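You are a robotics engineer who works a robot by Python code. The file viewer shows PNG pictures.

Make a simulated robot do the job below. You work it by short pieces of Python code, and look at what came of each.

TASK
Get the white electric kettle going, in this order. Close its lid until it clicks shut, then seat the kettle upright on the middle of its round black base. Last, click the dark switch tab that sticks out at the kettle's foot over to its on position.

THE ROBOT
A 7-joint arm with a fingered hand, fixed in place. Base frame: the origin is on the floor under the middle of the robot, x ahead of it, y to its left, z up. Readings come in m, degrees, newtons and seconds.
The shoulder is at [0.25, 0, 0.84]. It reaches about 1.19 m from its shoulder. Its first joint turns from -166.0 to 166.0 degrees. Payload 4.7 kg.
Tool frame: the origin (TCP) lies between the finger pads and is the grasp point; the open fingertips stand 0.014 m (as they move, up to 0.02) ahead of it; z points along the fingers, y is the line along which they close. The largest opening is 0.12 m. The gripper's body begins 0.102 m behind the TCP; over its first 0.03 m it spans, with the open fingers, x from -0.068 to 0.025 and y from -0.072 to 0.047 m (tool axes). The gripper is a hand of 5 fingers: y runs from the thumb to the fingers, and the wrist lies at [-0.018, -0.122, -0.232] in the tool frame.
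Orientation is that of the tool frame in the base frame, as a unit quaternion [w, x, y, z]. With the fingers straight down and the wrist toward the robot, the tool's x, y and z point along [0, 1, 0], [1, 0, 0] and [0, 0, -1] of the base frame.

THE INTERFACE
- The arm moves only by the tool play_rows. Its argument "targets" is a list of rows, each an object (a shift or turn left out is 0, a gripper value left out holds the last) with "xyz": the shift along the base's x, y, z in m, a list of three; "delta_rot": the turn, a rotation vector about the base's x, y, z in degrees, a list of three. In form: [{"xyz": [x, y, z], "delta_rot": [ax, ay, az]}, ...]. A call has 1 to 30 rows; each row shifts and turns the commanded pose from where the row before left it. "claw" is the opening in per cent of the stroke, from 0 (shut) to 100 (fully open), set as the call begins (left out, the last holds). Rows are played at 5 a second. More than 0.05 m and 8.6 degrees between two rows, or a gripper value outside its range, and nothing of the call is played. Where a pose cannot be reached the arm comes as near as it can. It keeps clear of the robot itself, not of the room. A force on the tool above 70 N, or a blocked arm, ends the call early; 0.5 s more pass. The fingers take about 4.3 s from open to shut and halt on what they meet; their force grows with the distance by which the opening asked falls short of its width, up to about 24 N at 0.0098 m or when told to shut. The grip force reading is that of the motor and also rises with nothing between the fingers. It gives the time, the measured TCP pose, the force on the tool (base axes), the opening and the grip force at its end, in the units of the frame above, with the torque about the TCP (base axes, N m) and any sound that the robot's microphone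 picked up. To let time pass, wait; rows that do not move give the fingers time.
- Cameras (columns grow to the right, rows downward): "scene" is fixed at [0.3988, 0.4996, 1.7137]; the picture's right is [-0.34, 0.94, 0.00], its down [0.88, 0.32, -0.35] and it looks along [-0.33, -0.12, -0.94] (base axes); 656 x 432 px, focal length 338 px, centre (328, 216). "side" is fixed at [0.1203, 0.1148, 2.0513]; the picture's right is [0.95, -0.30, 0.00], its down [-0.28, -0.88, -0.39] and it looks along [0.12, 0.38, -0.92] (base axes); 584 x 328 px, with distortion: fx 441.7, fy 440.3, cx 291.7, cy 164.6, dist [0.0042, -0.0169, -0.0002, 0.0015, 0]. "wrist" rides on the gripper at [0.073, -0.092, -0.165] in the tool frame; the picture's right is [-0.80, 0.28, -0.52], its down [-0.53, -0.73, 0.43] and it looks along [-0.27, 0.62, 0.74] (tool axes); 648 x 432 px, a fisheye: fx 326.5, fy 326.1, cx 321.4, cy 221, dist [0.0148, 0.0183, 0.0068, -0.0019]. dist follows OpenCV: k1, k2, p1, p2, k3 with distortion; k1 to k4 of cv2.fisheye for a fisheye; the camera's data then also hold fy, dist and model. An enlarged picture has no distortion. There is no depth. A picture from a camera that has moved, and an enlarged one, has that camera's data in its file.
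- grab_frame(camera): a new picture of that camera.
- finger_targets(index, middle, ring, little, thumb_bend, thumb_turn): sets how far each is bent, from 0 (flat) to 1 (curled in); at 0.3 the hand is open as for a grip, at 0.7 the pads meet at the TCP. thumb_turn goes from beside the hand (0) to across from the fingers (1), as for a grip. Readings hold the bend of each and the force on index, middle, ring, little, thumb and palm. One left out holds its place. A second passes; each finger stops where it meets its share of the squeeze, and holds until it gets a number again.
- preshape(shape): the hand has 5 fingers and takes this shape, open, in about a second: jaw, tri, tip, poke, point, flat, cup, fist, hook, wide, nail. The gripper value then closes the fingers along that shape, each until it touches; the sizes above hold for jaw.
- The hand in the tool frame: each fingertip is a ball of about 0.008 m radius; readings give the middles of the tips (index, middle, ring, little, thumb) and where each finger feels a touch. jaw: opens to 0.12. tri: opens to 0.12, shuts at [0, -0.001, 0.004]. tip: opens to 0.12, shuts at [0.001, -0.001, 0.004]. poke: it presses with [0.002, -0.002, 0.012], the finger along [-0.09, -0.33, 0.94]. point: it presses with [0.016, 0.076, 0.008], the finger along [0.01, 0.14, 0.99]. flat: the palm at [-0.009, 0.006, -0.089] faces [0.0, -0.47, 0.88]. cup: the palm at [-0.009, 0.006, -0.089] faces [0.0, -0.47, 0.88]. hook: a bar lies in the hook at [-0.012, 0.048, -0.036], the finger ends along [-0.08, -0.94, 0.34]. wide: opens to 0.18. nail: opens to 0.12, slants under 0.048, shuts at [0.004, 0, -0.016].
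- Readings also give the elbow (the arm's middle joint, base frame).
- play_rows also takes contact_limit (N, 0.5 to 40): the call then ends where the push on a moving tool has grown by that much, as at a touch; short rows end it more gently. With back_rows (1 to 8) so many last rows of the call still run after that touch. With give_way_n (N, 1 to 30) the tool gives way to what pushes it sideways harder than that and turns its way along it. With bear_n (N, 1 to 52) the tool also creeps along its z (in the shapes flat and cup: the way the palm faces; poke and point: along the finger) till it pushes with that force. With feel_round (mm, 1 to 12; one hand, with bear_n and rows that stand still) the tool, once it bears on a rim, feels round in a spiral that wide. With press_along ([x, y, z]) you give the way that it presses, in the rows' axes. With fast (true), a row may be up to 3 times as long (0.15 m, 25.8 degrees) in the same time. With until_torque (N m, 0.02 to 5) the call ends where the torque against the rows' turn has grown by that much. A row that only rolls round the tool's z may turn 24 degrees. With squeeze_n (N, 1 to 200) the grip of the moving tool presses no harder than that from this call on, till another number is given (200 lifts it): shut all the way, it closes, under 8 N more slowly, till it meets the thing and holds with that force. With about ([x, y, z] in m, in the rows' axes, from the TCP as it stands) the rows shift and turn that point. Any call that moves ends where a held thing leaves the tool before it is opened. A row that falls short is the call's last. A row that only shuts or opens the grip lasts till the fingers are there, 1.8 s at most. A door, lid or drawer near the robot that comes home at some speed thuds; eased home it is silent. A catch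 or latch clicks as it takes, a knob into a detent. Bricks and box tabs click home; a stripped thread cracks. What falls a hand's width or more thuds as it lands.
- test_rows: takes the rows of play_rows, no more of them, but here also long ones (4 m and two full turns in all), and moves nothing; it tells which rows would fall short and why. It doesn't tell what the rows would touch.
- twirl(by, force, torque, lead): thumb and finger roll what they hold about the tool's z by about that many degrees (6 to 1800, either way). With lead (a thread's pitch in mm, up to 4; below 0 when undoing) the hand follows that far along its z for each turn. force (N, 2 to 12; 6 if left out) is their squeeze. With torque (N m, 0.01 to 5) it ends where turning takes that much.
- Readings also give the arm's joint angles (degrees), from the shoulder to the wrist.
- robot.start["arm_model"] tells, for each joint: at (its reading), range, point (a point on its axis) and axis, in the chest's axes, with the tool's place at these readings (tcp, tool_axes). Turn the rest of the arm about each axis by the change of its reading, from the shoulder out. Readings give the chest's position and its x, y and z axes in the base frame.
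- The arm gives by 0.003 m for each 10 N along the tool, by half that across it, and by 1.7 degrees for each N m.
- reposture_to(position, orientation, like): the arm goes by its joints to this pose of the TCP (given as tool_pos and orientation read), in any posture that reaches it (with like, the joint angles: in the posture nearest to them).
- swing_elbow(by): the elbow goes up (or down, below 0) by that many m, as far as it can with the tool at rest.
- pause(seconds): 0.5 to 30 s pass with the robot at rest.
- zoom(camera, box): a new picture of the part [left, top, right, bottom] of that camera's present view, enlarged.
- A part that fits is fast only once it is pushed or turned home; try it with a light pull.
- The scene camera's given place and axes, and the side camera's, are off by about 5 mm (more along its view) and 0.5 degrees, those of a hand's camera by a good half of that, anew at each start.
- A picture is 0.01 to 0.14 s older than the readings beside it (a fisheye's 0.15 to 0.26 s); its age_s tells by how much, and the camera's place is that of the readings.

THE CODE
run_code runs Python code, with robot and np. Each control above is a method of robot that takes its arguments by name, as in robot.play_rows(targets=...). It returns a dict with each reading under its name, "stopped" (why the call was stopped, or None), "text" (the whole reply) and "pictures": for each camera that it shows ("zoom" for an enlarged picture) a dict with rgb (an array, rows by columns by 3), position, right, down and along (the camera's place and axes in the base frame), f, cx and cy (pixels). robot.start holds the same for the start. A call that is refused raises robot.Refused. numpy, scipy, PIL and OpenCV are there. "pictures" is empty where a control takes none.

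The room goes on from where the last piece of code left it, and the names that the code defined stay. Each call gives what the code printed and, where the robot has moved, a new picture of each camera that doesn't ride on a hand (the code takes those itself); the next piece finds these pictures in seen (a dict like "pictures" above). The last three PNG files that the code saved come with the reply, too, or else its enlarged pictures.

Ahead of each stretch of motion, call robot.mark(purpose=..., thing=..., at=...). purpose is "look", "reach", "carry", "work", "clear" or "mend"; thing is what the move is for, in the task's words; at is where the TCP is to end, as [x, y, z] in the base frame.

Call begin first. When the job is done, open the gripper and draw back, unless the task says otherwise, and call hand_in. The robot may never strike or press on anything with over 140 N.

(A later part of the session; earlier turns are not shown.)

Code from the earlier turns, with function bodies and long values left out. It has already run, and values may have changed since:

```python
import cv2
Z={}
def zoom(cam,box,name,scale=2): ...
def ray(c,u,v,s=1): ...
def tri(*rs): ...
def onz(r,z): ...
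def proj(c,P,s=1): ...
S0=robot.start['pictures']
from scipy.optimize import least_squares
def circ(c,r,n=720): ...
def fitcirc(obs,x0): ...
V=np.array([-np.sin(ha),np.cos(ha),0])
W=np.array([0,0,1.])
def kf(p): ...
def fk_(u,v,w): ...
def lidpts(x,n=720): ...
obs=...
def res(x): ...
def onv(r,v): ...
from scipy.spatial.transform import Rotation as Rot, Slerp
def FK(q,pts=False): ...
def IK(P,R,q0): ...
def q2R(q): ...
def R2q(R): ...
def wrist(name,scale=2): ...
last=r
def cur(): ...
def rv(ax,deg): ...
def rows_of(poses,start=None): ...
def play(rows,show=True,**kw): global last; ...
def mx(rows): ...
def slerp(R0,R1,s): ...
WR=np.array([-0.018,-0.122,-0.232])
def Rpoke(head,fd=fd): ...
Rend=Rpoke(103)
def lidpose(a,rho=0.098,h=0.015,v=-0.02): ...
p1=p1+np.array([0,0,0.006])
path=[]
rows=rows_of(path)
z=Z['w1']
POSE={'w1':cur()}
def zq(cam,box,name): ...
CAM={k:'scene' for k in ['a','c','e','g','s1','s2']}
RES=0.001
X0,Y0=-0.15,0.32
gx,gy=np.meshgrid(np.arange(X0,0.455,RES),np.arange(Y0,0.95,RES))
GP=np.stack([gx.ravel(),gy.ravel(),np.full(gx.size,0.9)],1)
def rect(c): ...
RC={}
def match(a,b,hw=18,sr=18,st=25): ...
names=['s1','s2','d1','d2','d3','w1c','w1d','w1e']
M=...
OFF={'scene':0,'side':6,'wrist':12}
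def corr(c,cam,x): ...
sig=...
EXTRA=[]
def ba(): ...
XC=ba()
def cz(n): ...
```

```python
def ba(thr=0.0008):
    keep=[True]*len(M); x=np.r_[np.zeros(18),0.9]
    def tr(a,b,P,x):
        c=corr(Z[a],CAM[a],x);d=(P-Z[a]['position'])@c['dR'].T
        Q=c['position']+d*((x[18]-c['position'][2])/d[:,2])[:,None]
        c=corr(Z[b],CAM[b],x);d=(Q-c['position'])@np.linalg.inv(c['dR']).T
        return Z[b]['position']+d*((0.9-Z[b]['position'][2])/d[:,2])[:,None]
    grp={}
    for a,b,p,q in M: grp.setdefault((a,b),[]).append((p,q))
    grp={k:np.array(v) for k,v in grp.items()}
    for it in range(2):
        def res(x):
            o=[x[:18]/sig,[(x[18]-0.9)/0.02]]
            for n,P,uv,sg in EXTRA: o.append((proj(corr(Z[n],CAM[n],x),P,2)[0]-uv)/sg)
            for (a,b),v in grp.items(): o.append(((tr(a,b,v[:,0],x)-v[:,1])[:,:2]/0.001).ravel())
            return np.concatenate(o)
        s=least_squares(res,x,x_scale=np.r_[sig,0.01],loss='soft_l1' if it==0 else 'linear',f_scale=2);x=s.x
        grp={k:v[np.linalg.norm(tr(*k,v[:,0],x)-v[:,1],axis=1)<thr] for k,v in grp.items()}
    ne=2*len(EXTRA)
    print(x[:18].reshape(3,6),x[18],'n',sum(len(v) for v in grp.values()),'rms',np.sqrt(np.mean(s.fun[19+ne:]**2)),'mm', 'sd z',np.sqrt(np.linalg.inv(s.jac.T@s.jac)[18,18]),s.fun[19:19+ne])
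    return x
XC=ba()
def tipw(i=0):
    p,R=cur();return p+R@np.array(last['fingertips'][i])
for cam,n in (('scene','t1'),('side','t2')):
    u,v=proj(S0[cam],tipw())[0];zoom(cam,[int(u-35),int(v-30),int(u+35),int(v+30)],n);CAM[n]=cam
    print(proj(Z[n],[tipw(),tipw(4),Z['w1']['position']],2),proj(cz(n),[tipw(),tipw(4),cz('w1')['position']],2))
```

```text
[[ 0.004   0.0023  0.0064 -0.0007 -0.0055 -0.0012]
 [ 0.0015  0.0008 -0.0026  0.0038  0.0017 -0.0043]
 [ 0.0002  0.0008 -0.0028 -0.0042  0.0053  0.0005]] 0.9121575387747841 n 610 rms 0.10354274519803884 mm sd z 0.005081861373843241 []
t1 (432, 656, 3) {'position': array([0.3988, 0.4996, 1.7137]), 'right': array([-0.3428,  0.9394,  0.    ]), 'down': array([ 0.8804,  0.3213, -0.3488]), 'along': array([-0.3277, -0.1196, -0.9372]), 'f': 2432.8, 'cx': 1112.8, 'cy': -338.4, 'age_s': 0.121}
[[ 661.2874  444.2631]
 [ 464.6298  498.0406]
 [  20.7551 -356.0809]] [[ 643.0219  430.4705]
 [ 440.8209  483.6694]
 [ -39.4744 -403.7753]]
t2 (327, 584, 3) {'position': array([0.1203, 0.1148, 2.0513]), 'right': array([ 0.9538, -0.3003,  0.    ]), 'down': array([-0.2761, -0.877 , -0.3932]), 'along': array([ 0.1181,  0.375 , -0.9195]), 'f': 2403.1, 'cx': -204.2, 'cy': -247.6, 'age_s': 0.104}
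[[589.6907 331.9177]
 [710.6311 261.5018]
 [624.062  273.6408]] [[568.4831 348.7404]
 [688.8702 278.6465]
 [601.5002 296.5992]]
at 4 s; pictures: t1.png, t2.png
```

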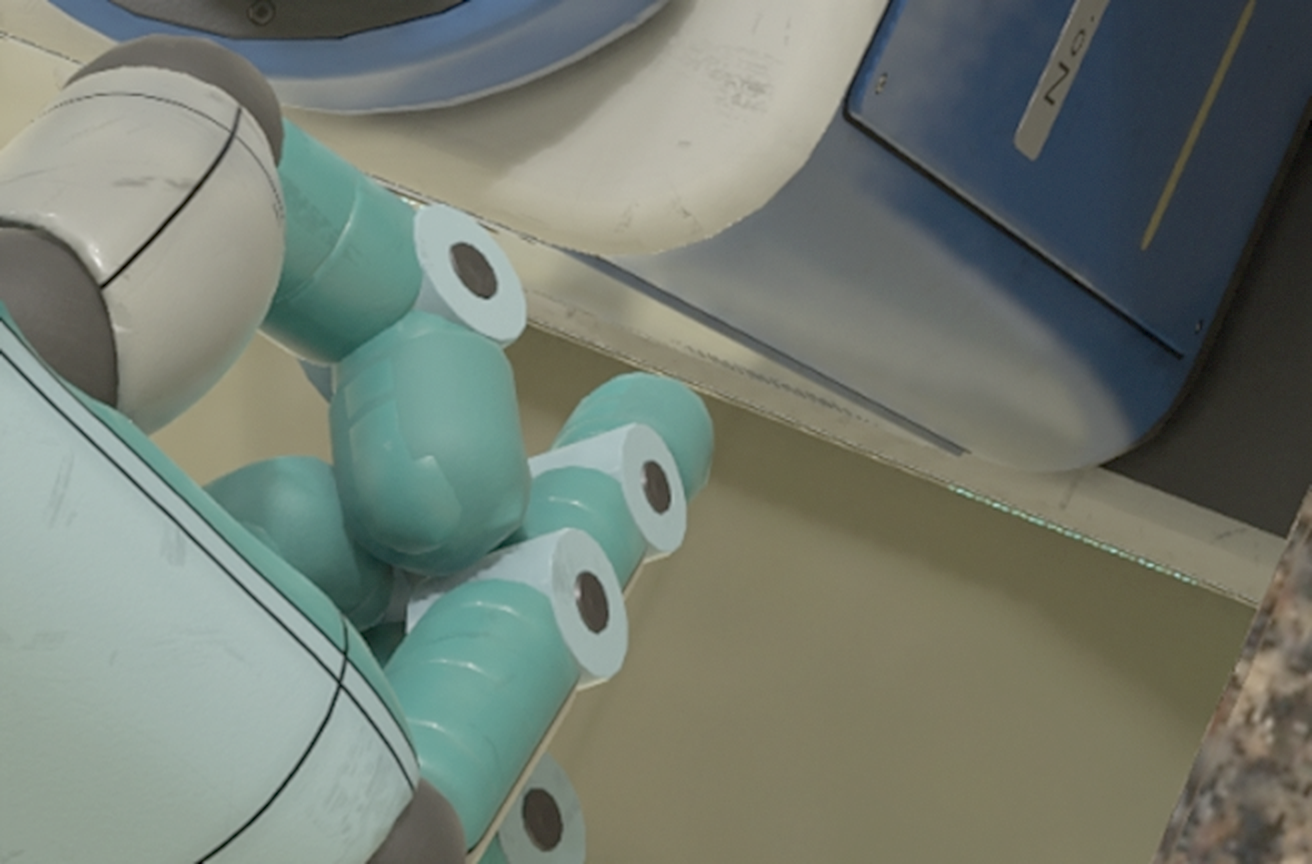

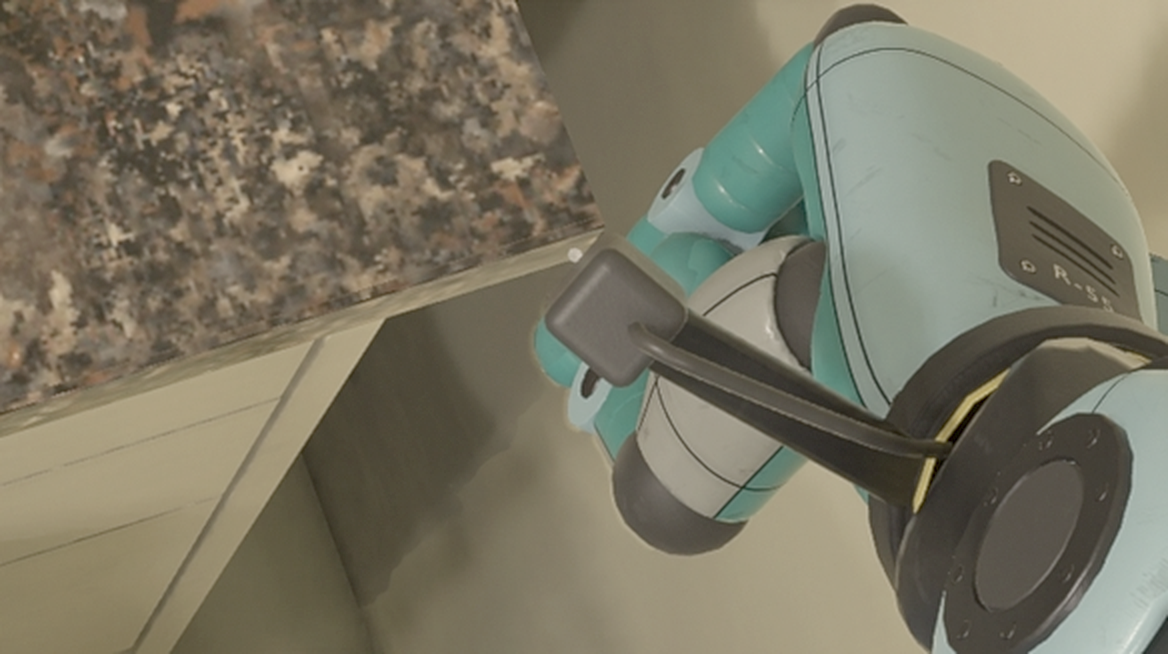

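```python
print(proj(cz('w1c'),tipw(),2))
EXTRA[:]=[('t1',tipw(),np.array([652,432]),7),('t2',tipw(),np.array([574,346]),6),('w1c',tipw(),np.array([1150,1110]),12)]
XC=ba()
tb=[]
for n,pa,pb,pw in [('tab1',(408,650),(752,451),(605,478)),('tab2',(360,600),(746,502),(522,805)),('tab3',(349,708),(815,462),(1040,525)),('tab4',(303,657),(808,511),(970,843))]:
    t=tri(ray(cz('a'),*pa,2),ray(cz('b'),*pb,2),ray(cz('w1b'),*pw,2));tb.append(t[0]);print(n,*t)
knob=tri(ray(cz('g'),703,98,2),ray(cz('h'),533,112,2),ray(cz('w1a'),362,465,2));print('knob',knob)
sp=tri(ray(cz('a'),555,37,2),ray(cz('b'),395,458,2));print('spout',sp)
rim=fitcirc([(cz('a'),[(408,290),(420,220),(420,365),(455,420),(828,280),(805,205),(760,145)]),(cz('b'),[(530,163),(450,182),(400,228),(375,290),(680,295),(660,232),(660,375),(610,425)]),(cz('w1a'),[(430,886),(250,913),(560,898),(708,1030),(660,1120),(560,1185)])],[0.2,0.46,1.1,0.06]);print(rim)
K0=np.array([rim[0][0],rim[0][1],XC[18]])
print('knob',kf(knob[0]),'spout',kf(sp[0]),'tab',kf(np.mean(tb,0)))
print('hinge',onv(ray(cz('w1a'),685,950,2),-0.012))
for p in [(745,1018),(830,967),(865,975),(920,1070),(963,1140),(950,1178),(922,1205)]: print('inner',onv(ray(cz('w1a'),*p,2),0))
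for p in [(810,889),(880,908),(915,945),(975,1060),(1009,1135),(998,1192),(958,1240)]: print('outer',onv(ray(cz('w1a'),*p,2),0))
for p in [(130,130),(147,180),(130,235),(42,340)]: print('inner c',onv(ray(cz('w1c'),*p,2),0))
for p in [(200,10),(255,130),(267,200),(240,295),(133,428)]: print('outer c',onv(ray(cz('w1c'),*p,2),0))
obs=[(cz('a'),obs[0][1]),(cz('b'),obs[1][1])]
s=least_squares(res,[0.045,0.27,80,0.06,0.001],x_scale=[.01,.01,5,.01,.01],diff_step=1e-3);print(s.x,np.round(s.fun,1))
```

```text
[[1138.5497 1110.1544]]
[[ 0.0036  0.0018  0.0066 -0.0006 -0.0056 -0.0011]
 [ 0.0012  0.0012 -0.0024  0.0037  0.0019 -0.0043]
 [ 0.0001  0.0011 -0.0035 -0.0042  0.0054  0.0005]] 0.9130115560317389 n 610 rms 0.10310747659266283 mm sd z 0.0026210356434348586 [-0.8383  0.52   -0.792   0.143  -0.8477 -0.2869]
tab1 [0.2996 0.4378 0.9368] [0.0002, 0.0004, 0.0002]
tab2 [0.2891 0.4162 0.9361] [0.0004, 0.0005, 0.0008]
tab3 [0.3249 0.4256 0.9346] [0.0007, 0.0008, 0.0003]
tab4 [0.3142 0.4046 0.9335] [0.0006, 0.0008, 0.0004]
knob (array([0.2692, 0.5113, 1.1869]), [0.0004, 0.0005, 0.0002])
spout (array([0.1414, 0.4279, 1.1036]), [0.0021, 0.0021])
(array([0.2083, 0.4716, 1.1069, 0.0595]), np.float64(0.0018743484129790586))
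knob [ 0.0727 -0.0003  0.2739] spout [-0.0799  0.0002  0.1906] tab [ 0.0547 -0.0964  0.0222]
hinge [ 0.0609 -0.012   0.1944]
inner [ 0.0658 -0.      0.1631]
inner [ 0.0995 -0.      0.1646]
inner [ 0.1092 -0.      0.1568]
inner [ 0.11   -0.      0.1132]
inner [ 0.1119 -0.      0.0698]
inner [0.0964 0.     0.0557]
inner [0.0774 0.     0.0529]
outer [ 0.1072 -0.      0.1875]
outer [ 0.1262 -0.      0.1738]
outer [ 0.1325 -0.      0.1575]
outer [0.1354 0.     0.1024]
outer [0.1354 0.     0.0546]
outer [ 0.1152 -0.      0.0272]
outer [ 0.0822 -0.      0.0179]
inner c [ 0.1132 -0.      0.0805]
inner c [ 0.1114 -0.      0.0687]
inner c [ 0.1029 -0.      0.0604]
inner c [ 0.0771 -0.      0.0528]
outer c [0.1365 0.     0.0932]
outer c [0.1368 0.     0.0626]
outer c [0.1326 0.     0.0457]
outer c [ 0.1174 -0.      0.0288]
outer c [ 0.082 -0.     0.018]
[ 0.0535  0.2536 83.5817  0.0595  0.0007] [ 0.7  2.9  1.9  5.6  2.6  3.1  4.7  7.1  9.1 10.9  4.5  5.5  6.4  0.7
  1.8  2.5  1.8  2.7  1.4  0.7  7.7]
at 4 s; pictures: none, as the robot has not moved
```

```python
TIP=np.array([0.0023,0.0,0.0038])
def lidpose(a,rho=0.098,h=0.015,v=-0.023):
    ar=np.radians(a); R=rv(V,25*np.clip(a,0,100)/100)@Rend
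    t=fk_(0.0605-rho*np.cos(ar)+h*np.sin(ar),v,0.195+rho*np.sin(ar)+h*np.cos(ar))
    return t-R@TIP,R
pn,Rn=lidpose(98)
rest=[(p+(pn-p1)*(i+1)/12,R) for i,(p,R) in enumerate(path[10:])]
play(rows_of(rest),show=False);print(last['tool_pos'],last['wrist_force'],last['stopped'])
wrist('w2');CAM['w2']='wrist'
robot.mark(purpose="work",thing="kettle lid",at=list(map(float,lidpose(0)[0])))
play(rows_of([lidpose(a) for a in np.linspace(92,14,14)]),contact_limit=5)
wrist('w3');CAM['w3']='wrist'
zoom('scene',[290,180,430,320],'k');
```

```text
[0.3008, 0.5017, 1.2043] [0.1, -0.5, -0.4] None
t: 13.6
tool_pos: [0.1971, 0.4346, 1.1524]
orientation: [-0.095, -0.113, 0.978, 0.147]
wrist_force: [-0.1, 0.0, 1.3]
wrist_torque: [0.01, 0.04, -0.02]
grip_width: 0.0
finger_force: 0.1
shape: poke
bend: [0.71, 0.93, 0.95, 0.96, 1.0, 1.0]
finger forces: [0.0, 0.0, 0.0, 0.0, 0.0, 0.0]
fingertips: [[0.0023, 0.0001, 0.0038], [-0.0099, -0.0037, -0.0563], [-0.0299, -0.008, -0.0666], [-0.0446, -0.0095, -0.0733], [0.0069, -0.0023, -0.0484]]
joint angles: [-81.5, -32.0, 13.5, 109.1, 35.9, 43.4, -34.6]
elbow: [0.2256, -0.165, 1.2925]
joints allow a turn about the tool's z of: [10.0, -150.0]
chest position: [0.2504, -0.0001, 0.8397]
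chest axes: [[1.0, 0.0, -0.0001], [0.0, 1.0, 0.0], [0.0001, 0.0, 1.0]]
heard: click
k (432, 656, 3) {'position': array([0.3988, 0.4996, 1.7137]), 'right': array([-0.3428,  0.9394,  0.    ]), 'down': array([ 0.8804,  0.3213, -0.3488]), 'along': array([-0.3277, -0.1196, -0.9372]), 'f': 1042.6, 'cx': 229.3, 'cy': 111.1, 'age_s': 0.126}
at 14 s; pictures: scene, side, w2.png, w3.png, k.png
```

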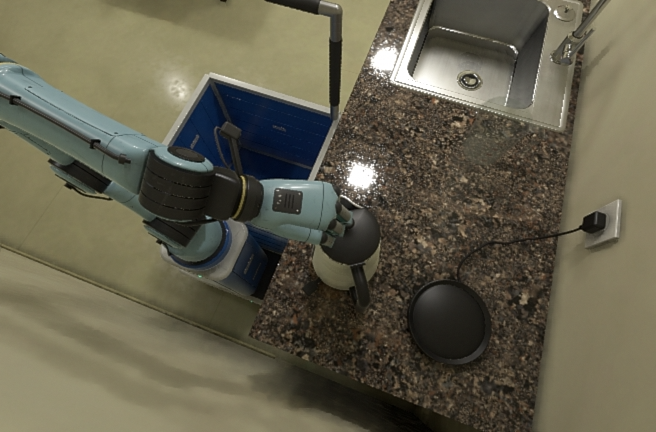

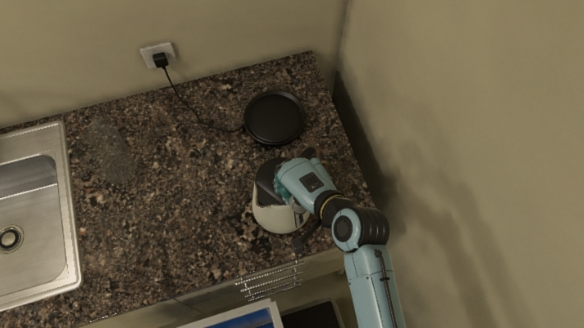

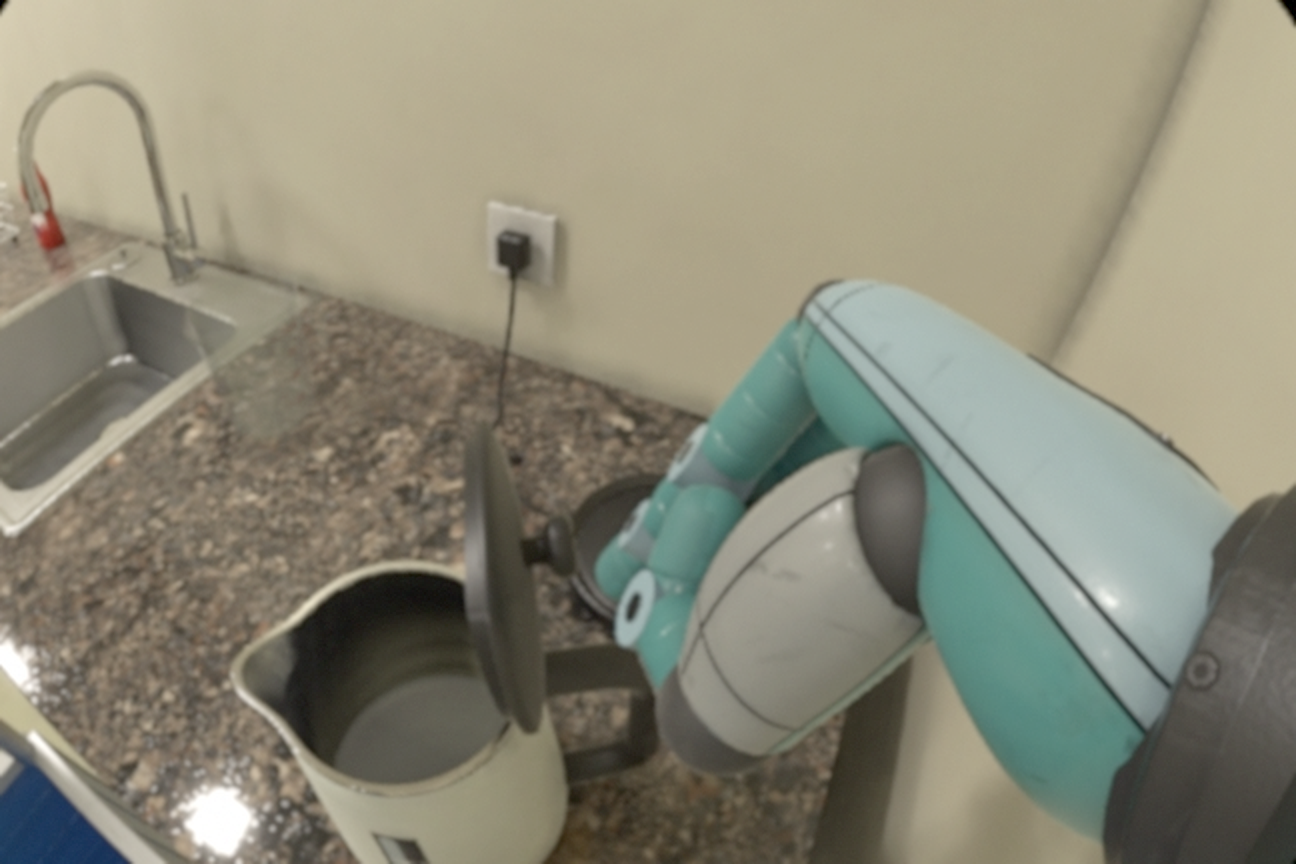

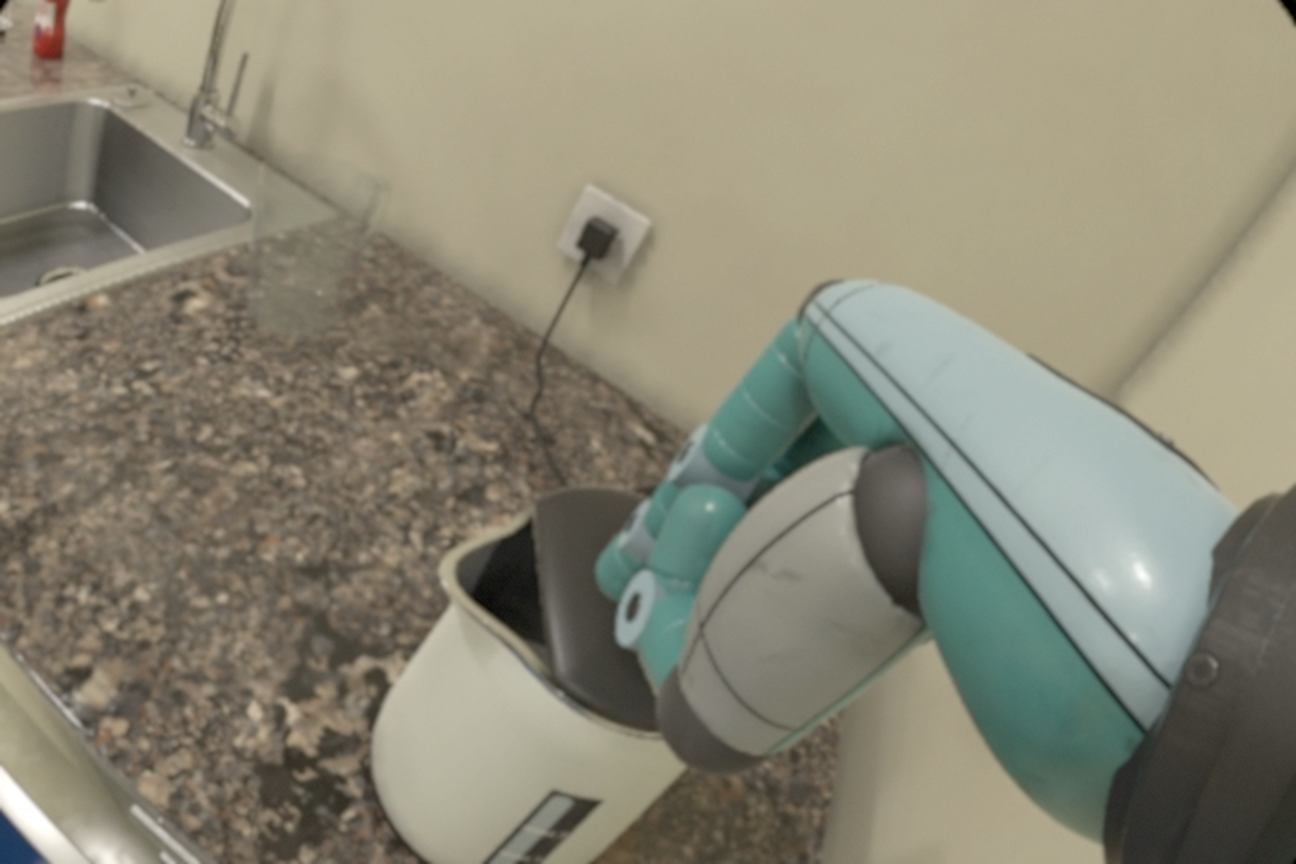

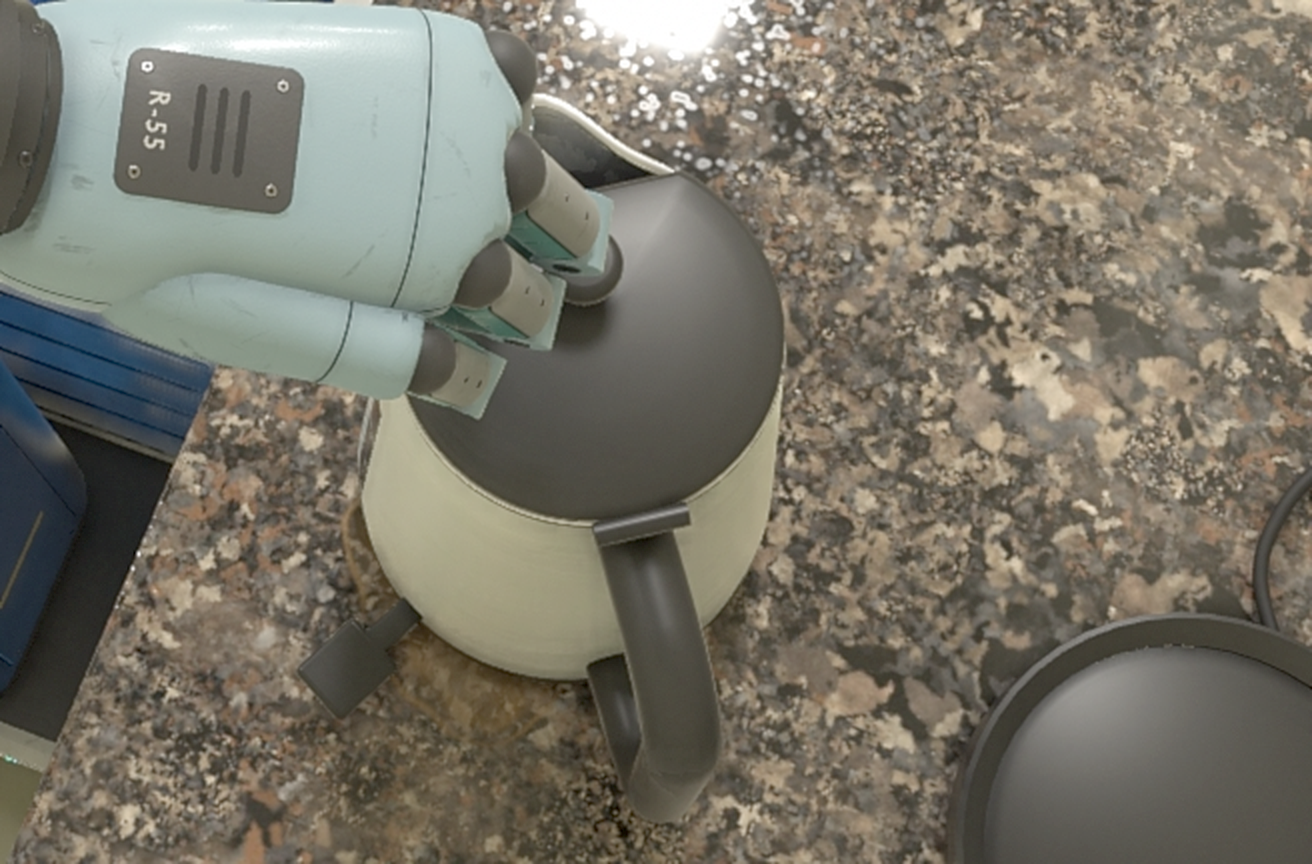

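```python
zoom('wrist',[210,235,350,385],'w3a');CAM['w3a']='wrist'
zoom('side',[245,150,315,220],'l');CAM['l']='side';CAM['k']='scene'
zq('wrist',[20,170,260,400],'w3b');CAM['w3b']='wrist'
```

```text
w3a (648, 648, 3) {'position': array([0.1811, 0.2872, 1.2886]), 'right': array([0.83  , 0.3209, 0.4561]), 'down': array([ 0.557 , -0.4367, -0.7064]), 'along': array([-0.0275,  0.8404, -0.5412]), 'f': 1230.2, 'cx': 502.7, 'cy': -52.9, 'age_s': 0.18}
l (327, 584, 3) {'position': array([0.1203, 0.1148, 2.0513]), 'right': array([ 0.9538, -0.3003,  0.    ]), 'down': array([-0.2761, -0.877 , -0.3932]), 'along': array([ 0.1181,  0.375 , -0.9195]), 'f': 2058.2, 'cx': 346.5, 'cy': 68.2, 'age_s': 0.109}
at 14 s; pictures: w3a.png, l.png
```

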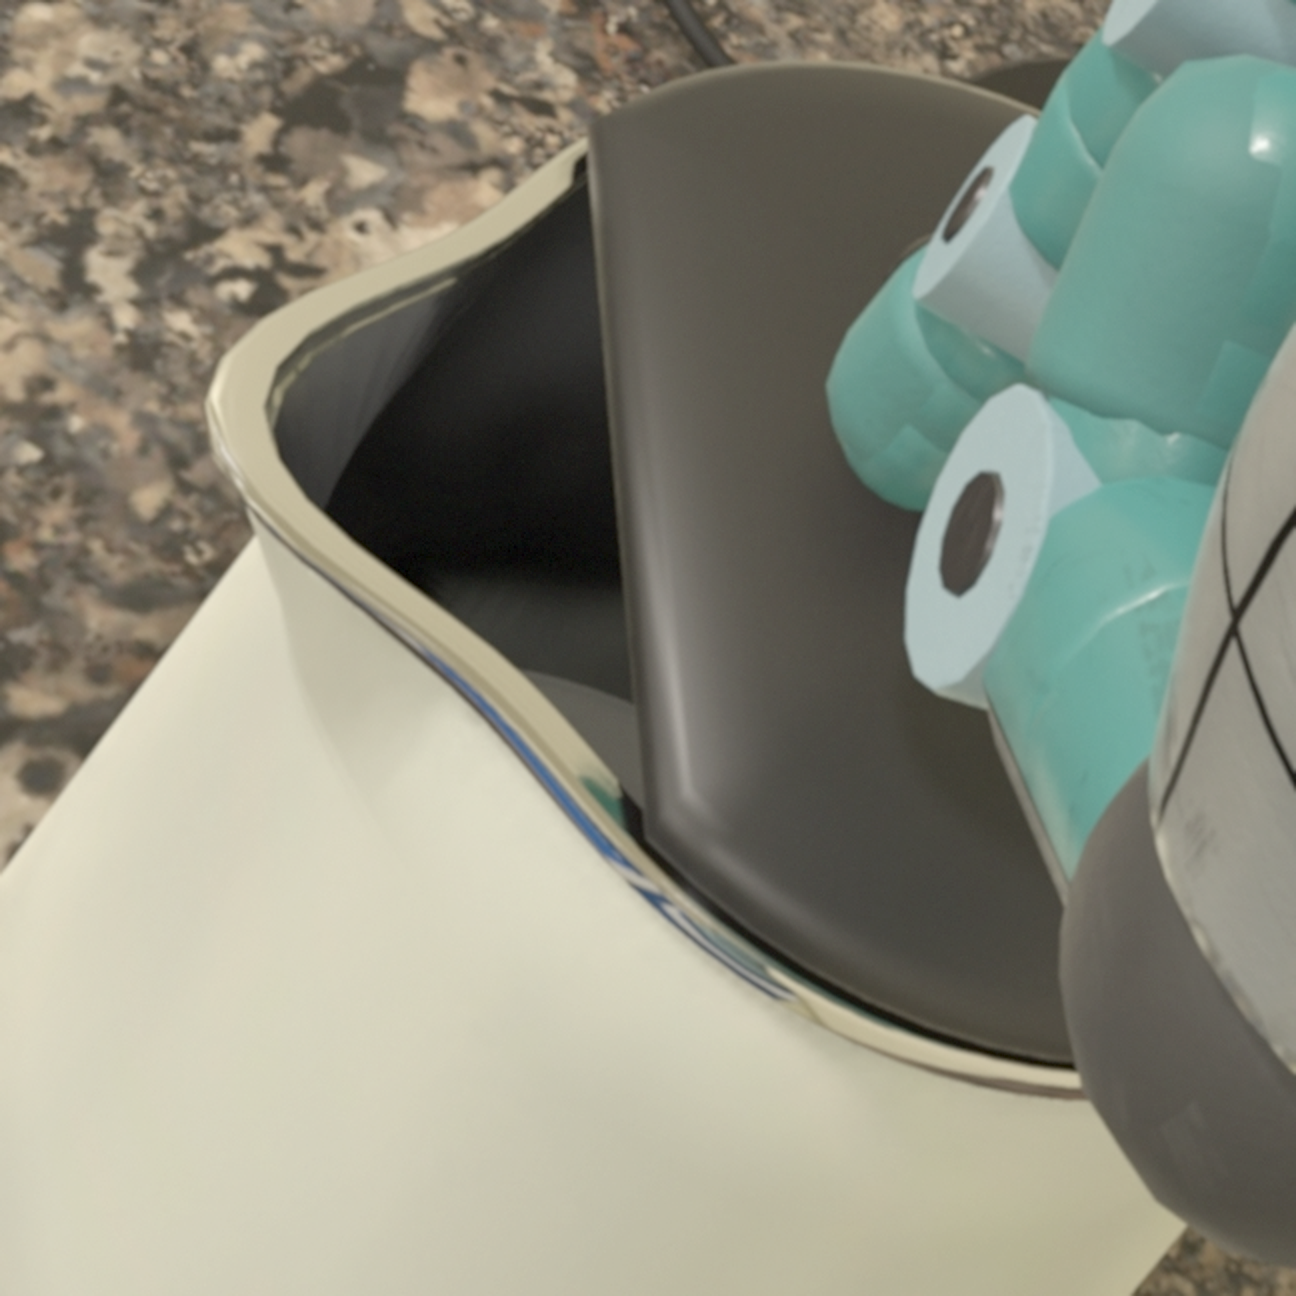

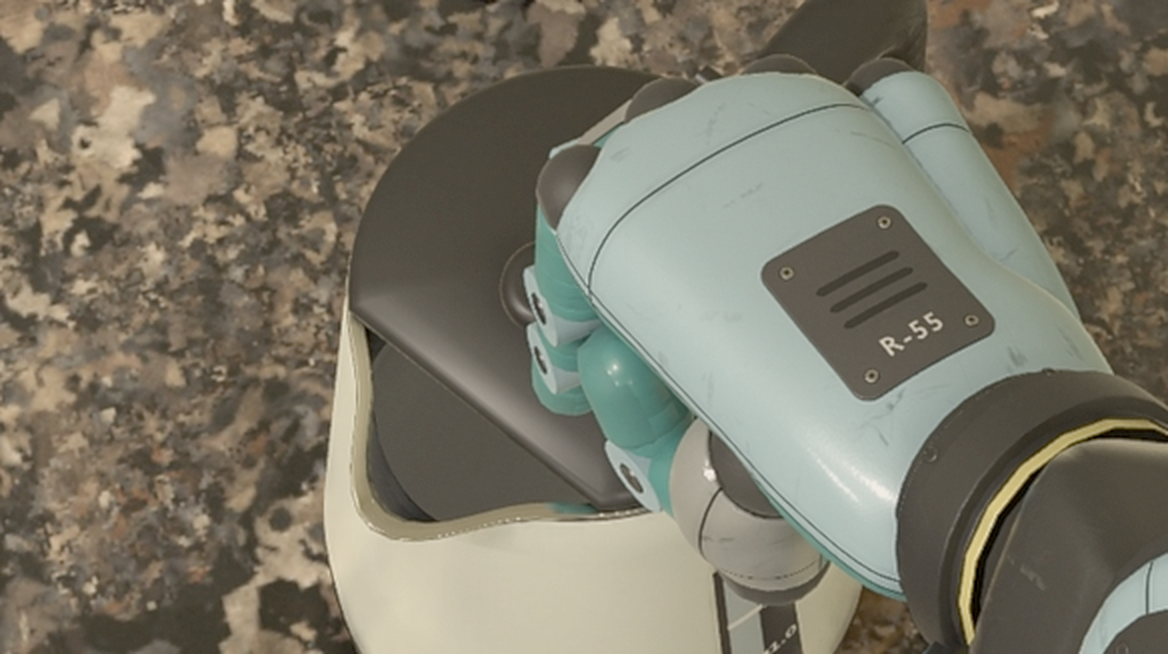

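```python
print(kf(tri(ray(cz('w3a'),647,835,2),ray(cz('l'),598,512,2))[0]),kf(tri(ray(cz('w3a'),590,135,2),ray(cz('l'),350,307,2),ray(cz('k'),680,172,2))[0]))
print('tip',kf(tipw()))
robot.mark(purpose="work",thing="kettle lid",at=list(map(float,fk_(-0.028,-0.027,0.211))))
d=fk_(-0.028,-0.027,0.200)-tipw()
play([{'xyz':list(map(float,d*f))} for f in [0.15,0.15,0.15,0.15]+[0.05]*8],contact_limit=6)
print('tip',kf(tipw()))
zoom('wrist',[200,225,350,385],'w4a');CAM['w4a']='wrist'
```

```text
[-0.0416 -0.0402  0.1924] [-0.0417  0.0396  0.1951]
tip [-0.0319 -0.0227  0.2362]
t: 16.3
tool_pos: [0.2011, 0.4347, 1.1251]
orientation: [-0.095, -0.114, 0.978, 0.149]
wrist_force: [-0.6, -1.1, 0.1]
wrist_torque: [-0.01, -0.02, 0.01]
grip_width: 0.0
finger_force: 0.1
shape: poke
bend: [0.71, 0.93, 0.95, 0.96, 1.0, 1.0]
finger forces: [1.2, 0.0, 0.0, 0.0, 0.1, 0.0]
fingertips: [[0.0023, 0.0001, 0.0038], [-0.0099, -0.0037, -0.0563], [-0.0299, -0.008, -0.0666], [-0.0446, -0.0095, -0.0733], [0.0073, -0.005, -0.0489]]
touch: [[-0.0039, 0.0029, 0.0119], -, -, -, -]
joint angles: [-80.7, -33.2, 15.4, 111.6, 39.0, 41.1, -38.7]
elbow: [0.2238, -0.1684, 1.2878]
joints allow a turn about the tool's z of: [10.0, -150.0]
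chest position: [0.2504, -0.0001, 0.8397]
chest axes: [[1.0, 0.0, -0.0001], [0.0, 1.0, 0.0], [0.0001, 0.0, 1.0]]
stopped in row 10: the force on the tool changed by as much as was asked; the commanded pose now lies on the row's line, as far along as the tool got
tip [-0.0285 -0.0248  0.2089]
w4a (648, 648, 3) {'position': array([0.1838, 0.2871, 1.264 ]), 'right': array([0.8295, 0.3206, 0.4572]), 'down': array([ 0.5577, -0.4332, -0.7081]), 'along': array([-0.029 ,  0.8424, -0.5381]), 'f': 1153.8, 'cx': 513.6, 'cy': -14.6, 'age_s': 0.208}
at 16 s; pictures: scene, side, w4a.png
```

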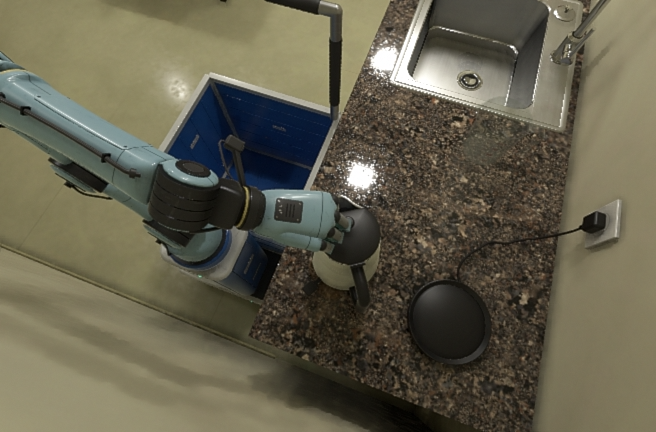

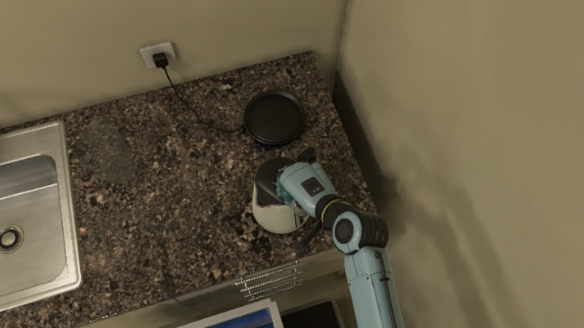

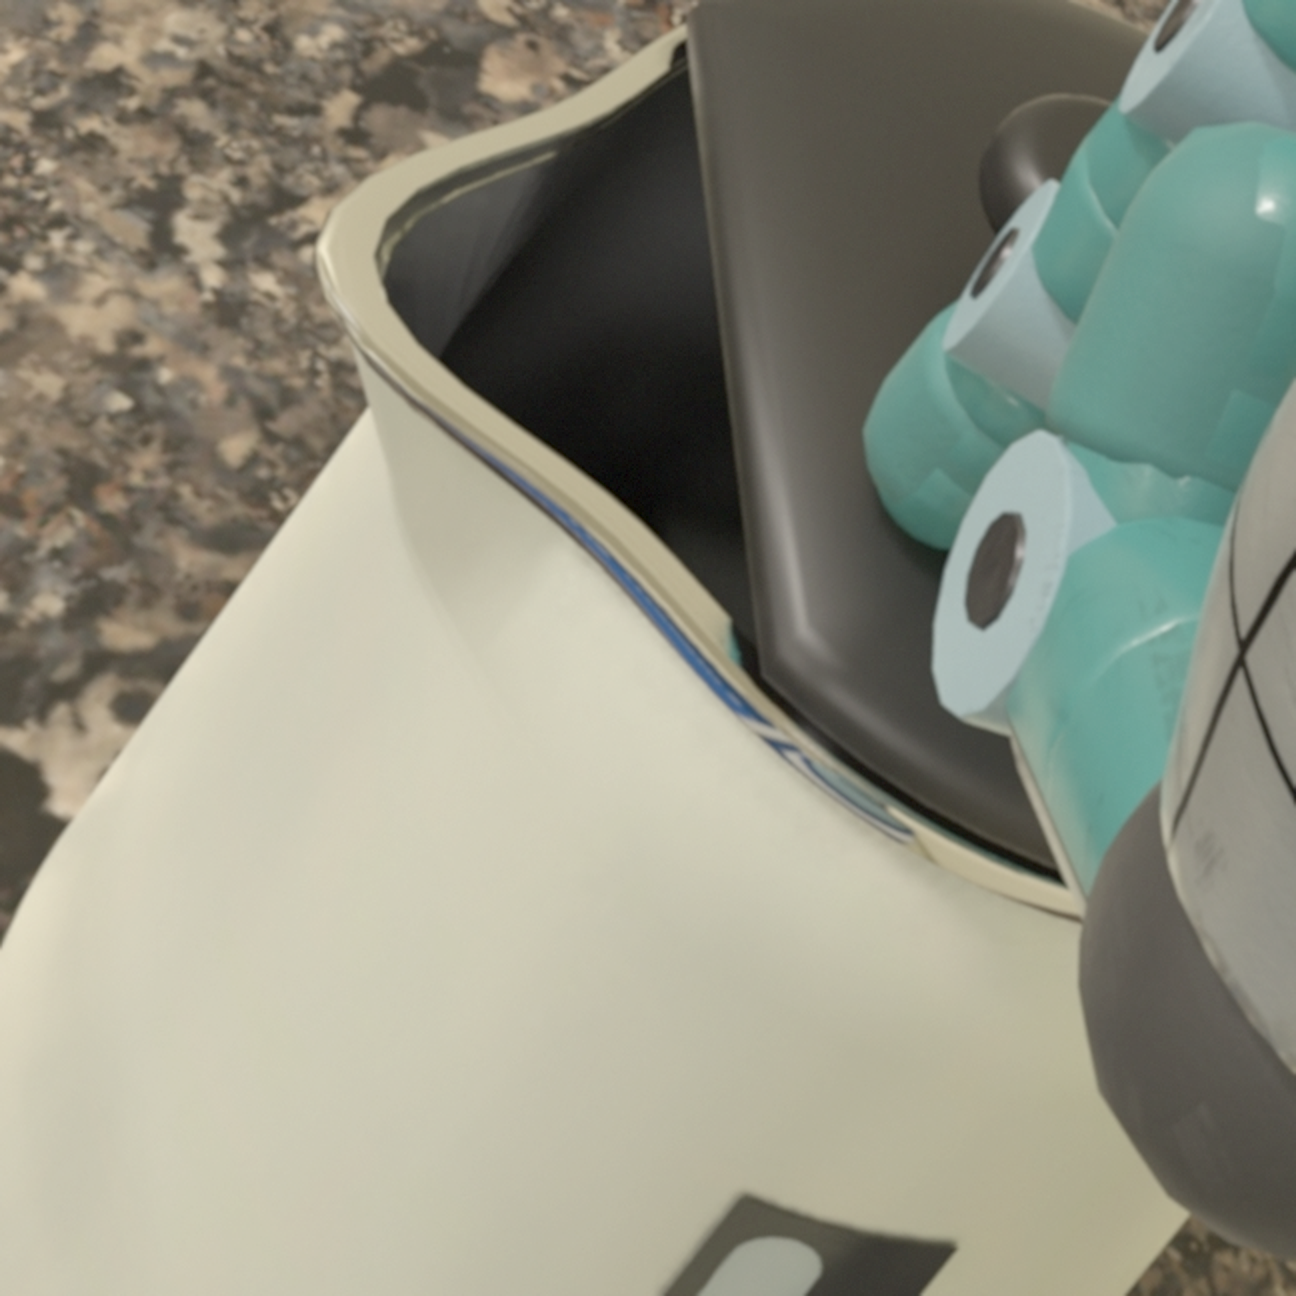

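```python
def tf(P,pose=None):
    p,R=pose or cur(); return R.T@(np.array(P)-p)
P1=POSE['w1']
print('PIP',tf(tri(ray(cz('t1'),592,601,2),ray(cz('t2'),675,183,2),ray(cz('w1'),686,453,2))[0],P1))
print('DIP',tf(tri(ray(cz('t1'),655,486,2),ray(cz('w1c'),1172,986,2))[0],P1))
print('MCP',tf(tri(ray(cz('t1'),405,838,2),ray(cz('t2'),865,50,2),ray(cz('w1'),835,315,2))[0],P1))
print('thumb IP',tf(tri(ray(cz('t1'),474,270,2),ray(cz('w1c'),1177,1200,2))[0],P1))
P3=(np.array([0.1971,0.4346,1.1524]),q2R([-0.095,-0.113,0.978,0.147]))
for a,b in [((147,66),(786,273)),((283,86),(871,376)),((271,190),(972,320)),((133,172),(888,223))]: pass
for a,b in [((283,86),(786,273)),((147,66),(871,376)),((133,172),(972,320)),((271,190),(888,223))]:
    t=tri(ray(cz('k'),*a,2),ray(cz('l'),*b,2));print('plate',tf(t[0],P3),t[1])
for nm,a,b in [('idx',(503,65),(575,182)),('mid',(518,170),(665,115)),('ring',(485,275),(780,92)),('lit',(425,360),(885,92))]:
    t=tri(ray(cz('k'),*a,2),ray(cz('l'),*b,2));print(nm,tf(t[0],P3),t[1])
for a in ['s1','s2','d1','d2','d3']:
    m=match(a,'w3b');M+=m;print(a,len(m))
XC2=ba()
```

```text
PIP [ 0.0147  0.0173 -0.042 ]
DIP [ 0.0105  0.007  -0.0126]
MCP [ 0.0134  0.0331 -0.0942]
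thumb IP [ 0.0103 -0.026  -0.0313]
plate [-0.0043 -0.0024 -0.1362] [0.0003, 0.0003]
plate [-0.0043 -0.0284 -0.152 ] [0.0003, 0.0003]
plate [-0.0287 -0.028  -0.1528] [0.0003, 0.0003]
plate [-0.0287 -0.0026 -0.1365] [0.0008, 0.0008]
idx [ 0.0128  0.035  -0.0956] [0.0001, 0.0001]
mid [-0.0126  0.0398 -0.0931] [0.0007, 0.0007]
ring [-0.0382  0.0337 -0.0929] [0.0012, 0.0012]
lit [-0.059   0.0228 -0.0962] [0.0004, 0.0004]
s1 2
s2 114
d1 10
d2 98
d3 141
[[ 0.0054  0.0066  0.0079 -0.0016 -0.0047  0.0135]
 [-0.0053 -0.0013  0.0024  0.0032  0.0113  0.0085]
 [ 0.0014  0.002   0.001  -0.0055  0.0091  0.0116]] 0.9085999567635541 n 934 rms 0.22561464905174525 mm sd z 0.0014536498121189556 [-1.6527 -1.7435 -0.9206 -0.1067 -2.0252 -0.3798]
at 16 s; pictures: none, as the robot has not moved
```

```python
print('wall corner',tri(ray(cz('w1a'),1195,930,2),ray(cz('d'),925,120,2)), onz(ray(cz('e'),0,412,2),0),onz(ray(cz('e'),745,735,2),0))
o,d=ray(cz('w1a'),1195,930,2);print(o+d*(0.945-o[1])/d[1])
def Rg(fhead):
    h=np.radians(fhead-28);y=np.array([np.cos(h),np.sin(h),0]);return np.stack([W,y,np.cross(W,y)],1)
HT=np.array([0,0.012,-0.072])
HW=fk_(0.123,0,0.138)
Rgr=Rg(104);pgr=HW-Rgr@HT
Rpre=Rg(88);wpre=pgr+Rgr@WR+np.array([-0.005,0.0,0.0]);ppre=wpre-Rpre@WR
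print(pgr,pgr+Rgr@WR,ppre,'handle in tool at pre',tf(HW,(ppre,Rpre)))
p0,R0=cur();w0=p0+R0@WR
def bez(P,t):
    P=[np.array(p,float) for p in P]
    while len(P)>1:P=[a*(1-t)+b*t for a,b in zip(P,P[1:])]
    return P[0]
N=20;path=[];q=last['joint angles']
for i in range(1,N+1):
    t=i/N; s=0.5*t+0.5*(1-np.cos(np.pi*t))/2
    sr=np.clip((t-0.05)/0.85,0,1); sr=0.5*sr+0.5*(1-np.cos(np.pi*sr))/2
    R=slerp(R0,Rpre,sr);p=bez([p0,p0+[0,0,0.11],ppre+[0.02,0,0.24],ppre],s)
    path.append((p,R));q,e=IK(p,R,q);print(i,kf(p),p+R@WR,np.round(q),round(e,4))
rows=rows_of(path);print(mx(rows));print(robot.test_rows(targets=rows_of(path+[(pgr,Rgr)]))['text'])
print(IK(pgr,Rgr,q))
```

```text
wall corner (array([0.4678, 0.7431, 0.9304]), [0.0201, 0.0201]) [ 0.5403 -0.0616  0.    ] [0.5476 0.3019 0.    ]
[0.5475 0.945  0.7969]
[0.2383 0.5449 1.051 ] [0.4339 0.3704 1.033 ] [0.289  0.5921 1.051 ] handle in tool at pre [ 0.     -0.0348 -0.0456]
1 [-0.0259 -0.0267  0.2212] [0.2932 0.2636 1.3109] [-81. -33.  15. 111.  38.  42. -38.] 0.0
2 [-0.0243 -0.0261  0.2319] [0.3004 0.264  1.3172] [-79. -32.  15. 110.  41.  43. -37.] 0.0
3 [-0.0211 -0.0248  0.2439] [0.3098 0.2655 1.3233] [-77. -32.  14. 109.  44.  45. -37.] 0.0
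4 [-0.0159 -0.0226  0.2565] [0.3212 0.2685 1.3285] [-75. -31.  14. 108.  48.  47. -37.] 0.0
5 [-0.0083 -0.0194  0.2692] [0.3346 0.2731 1.3319] [-73. -30.  14. 107.  52.  49. -36.] 0.0
6 [ 0.0017 -0.0152  0.2813] [0.3494 0.2794 1.3329] [-70. -29.  14. 106.  56.  51. -36.] 0.0
7 [ 0.014  -0.0099  0.2918] [0.365  0.2874 1.3306] [-68. -27.  15. 105.  61.  52. -35.] 0.0
8 [ 0.0282 -0.0037  0.3   ] [0.3807 0.2968 1.3245] [-66. -26.  15. 104.  65.  53. -34.] 0.0
9 [0.0438 0.0032 0.3051] [0.3957 0.3072 1.3141] [-65. -24.  16. 103.  70.  54. -33.] 0.0
10 [0.0599 0.0106 0.3063] [0.4091 0.3181 1.2992] [-63. -23.  17. 103.  75.  54. -32.] 0.0
11 [0.0759 0.0181 0.3032] [0.4204 0.3289 1.2799] [-63. -22.  18. 103.  81.  54. -32.] 0.0
12 [0.0909 0.0255 0.2956] [0.4292 0.3391 1.2564] [-62. -21.  20. 104.  86.  54. -32.] 0.0
13 [0.1041 0.0323 0.2835] [0.4351 0.3481 1.2293] [-62. -20.  22. 105.  92.  54. -33.] 0.0
14 [0.1151 0.0384 0.2673] [0.4383 0.3555 1.1994] [-62. -19.  24. 106.  97.  54. -35.] 0.0
15 [0.1236 0.0436 0.2477] [0.439  0.3613 1.1679] [-62. -19.  26. 107. 103.  55. -37.] 0.0
16 [0.1295 0.0479 0.2258] [0.4376 0.3653 1.1357] [-63. -18.  28. 108. 108.  56. -39.] 0.0
17 [0.1331 0.0512 0.2026] [0.4348 0.3676 1.1041] [-63. -18.  31. 109. 113.  57. -42.] 0.0
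18 [0.1346 0.0536 0.1794] [0.4312 0.3687 1.0744] [-64. -17.  33. 110. 117.  58. -44.] 0.0
19 [0.1346 0.0553 0.1575] [0.4303 0.37   1.0525] [-64. -16.  35. 111. 119.  59. -47.] 0.0
20 [0.1336 0.0564 0.138 ] [0.4289 0.3704 1.033 ] [-64. -16.  36. 111. 120.  60. -50.] 0.0
(20, np.float64(0.023679007969232283), np.float64(6.399078848809817))
every row is in reach
fingertips at the last pose, as now bent (base frame): [[0.234, 0.546, 1.054], [0.291, 0.528, 1.041], [0.3, 0.521, 1.021], [0.306, 0.518, 1.007], [0.284, 0.529, 1.058]]
(array([-63.6079, -14.8776,  35.2354, 111.3436, 106.9494,  71.8861,
       -44.422 ]), np.float64(3.0710011663736365e-05))
at 16 s; pictures: scene, side
```

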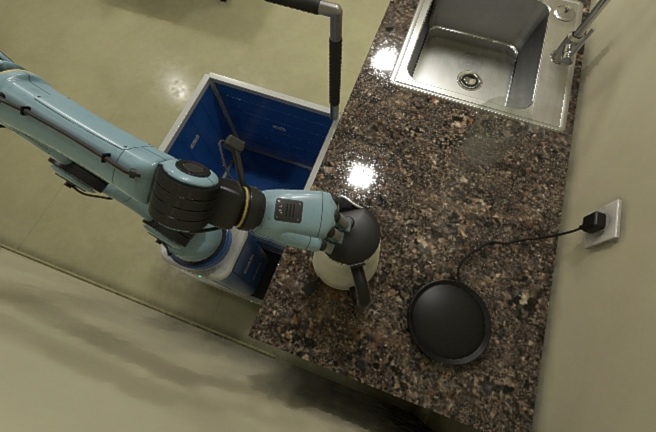

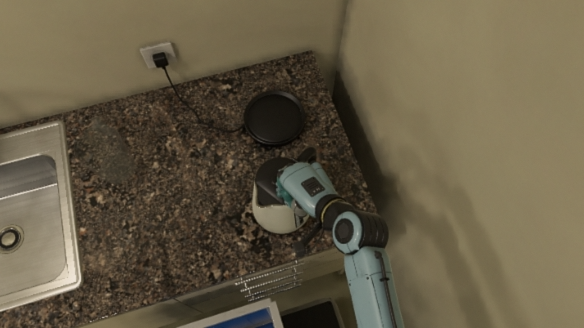

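```python
robot.mark(purpose="reach",thing="kettle handle",at=list(map(float,pgr)))
play(rows_of([path[i] for i in (0,2,4,6,7,8)]),show=False);print(last['tool_pos'],last['stopped'],last.get('heard'))
last=robot.preshape(shape='hook');print(last['text'])
zoom('scene',[270,200,420,350],'m');zoom('side',[250,110,390,230],'n');CAM['m']='scene';CAM['n']='side'
wrist('w5');CAM['w5']='wrist'
```

```text
Traceback (most recent call last):
  File "code19", line 3, in <module>
    play(rows_of([path[i] for i in (0,2,4,6,7,8)]),show=False);print(last['tool_pos'],last['stopped'],last.get('heard'))
    ~~~~^^^^^^^^^^^^^^^^^^^^^^^^^^^^^^^^^^^^^^^^^^^^^^^^^^^^^^
  File "code8", line 12, in play
    last=robot.play_rows(targets=rows,**kw)
Refused: row 3 steps farther than a row can; nothing moved
at 16 s; pictures: scene, side
```

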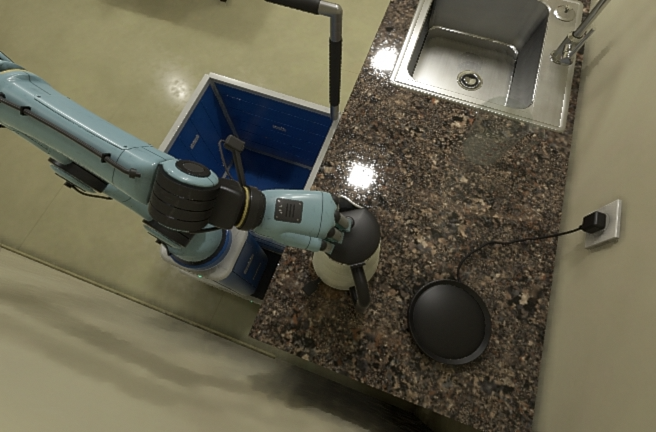

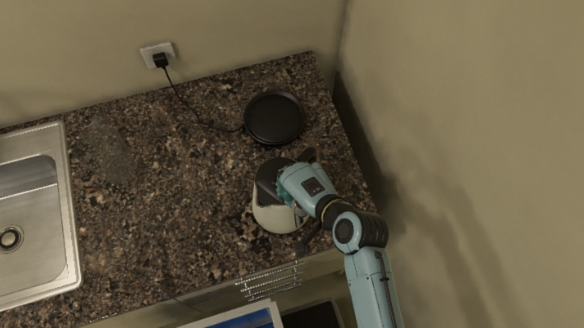

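```python
play(rows_of(path[:9]),show=False);print(last['tool_pos'],last['stopped'],last.get('heard'))
last=robot.preshape(shape='hook');print(last['text'])
zoom('scene',[270,200,420,350],'m');zoom('side',[250,110,390,230],'n');CAM['m']='scene';CAM['n']='side'
wrist('w5');CAM['w5']='wrist'
```

```text
[0.2429, 0.4975, 1.2179] None None
t: 20.2
tool_pos: [0.2428, 0.4978, 1.2177]
orientation: [-0.395, 0.025, 0.901, 0.174]
wrist_force: [0.1, 0.5, 0.5]
wrist_torque: [-0.01, -0.02, 0.0]
grip_width: 0.0397
finger_force: 0.1
shape: hook
bend: [0.56, 0.5, 0.55, 0.62, 0.34, 0.14]
finger forces: [0.0, 0.0, 0.1, 0.1, 0.0, 0.0]
fingertips: [[0.0089, 0.0408, -0.0185], [-0.0117, 0.0463, -0.0112], [-0.0345, 0.0385, -0.0177], [-0.0566, 0.0286, -0.0346], [0.0585, 0.0584, -0.0505]]
joint angles: [-64.6, -24.6, 16.3, 103.4, 70.5, 54.3, -32.8]
elbow: [0.2073, -0.0849, 1.308]
chest position: [0.2504, 0.0, 0.8397]
chest axes: [[1.0, 0.0, -0.0001], [0.0, 1.0, -0.0001], [0.0001, 0.0001, 1.0]]
m (432, 656, 3) {'position': array([0.3988, 0.4996, 1.7137]), 'right': array([-0.3428,  0.9394,  0.    ]), 'down': array([ 0.8804,  0.3213, -0.3488]), 'along': array([-0.3277, -0.1196, -0.9372]), 'f': 973.1, 'cx': 279.0, 'cy': 46.1, 'age_s': 0.126}
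n (327, 584, 3) {'position': array([0.1203, 0.1148, 2.0513]), 'right': array([ 0.9538, -0.3003,  0.    ]), 'down': array([-0.2761, -0.877 , -0.3932]), 'along': array([ 0.1181,  0.375 , -0.9195]), 'f': 1200.7, 'cx': 215.1, 'cy': 148.7, 'age_s': 0.11}
at 20 s; pictures: scene, side, m.png, n.png, w5.png
```

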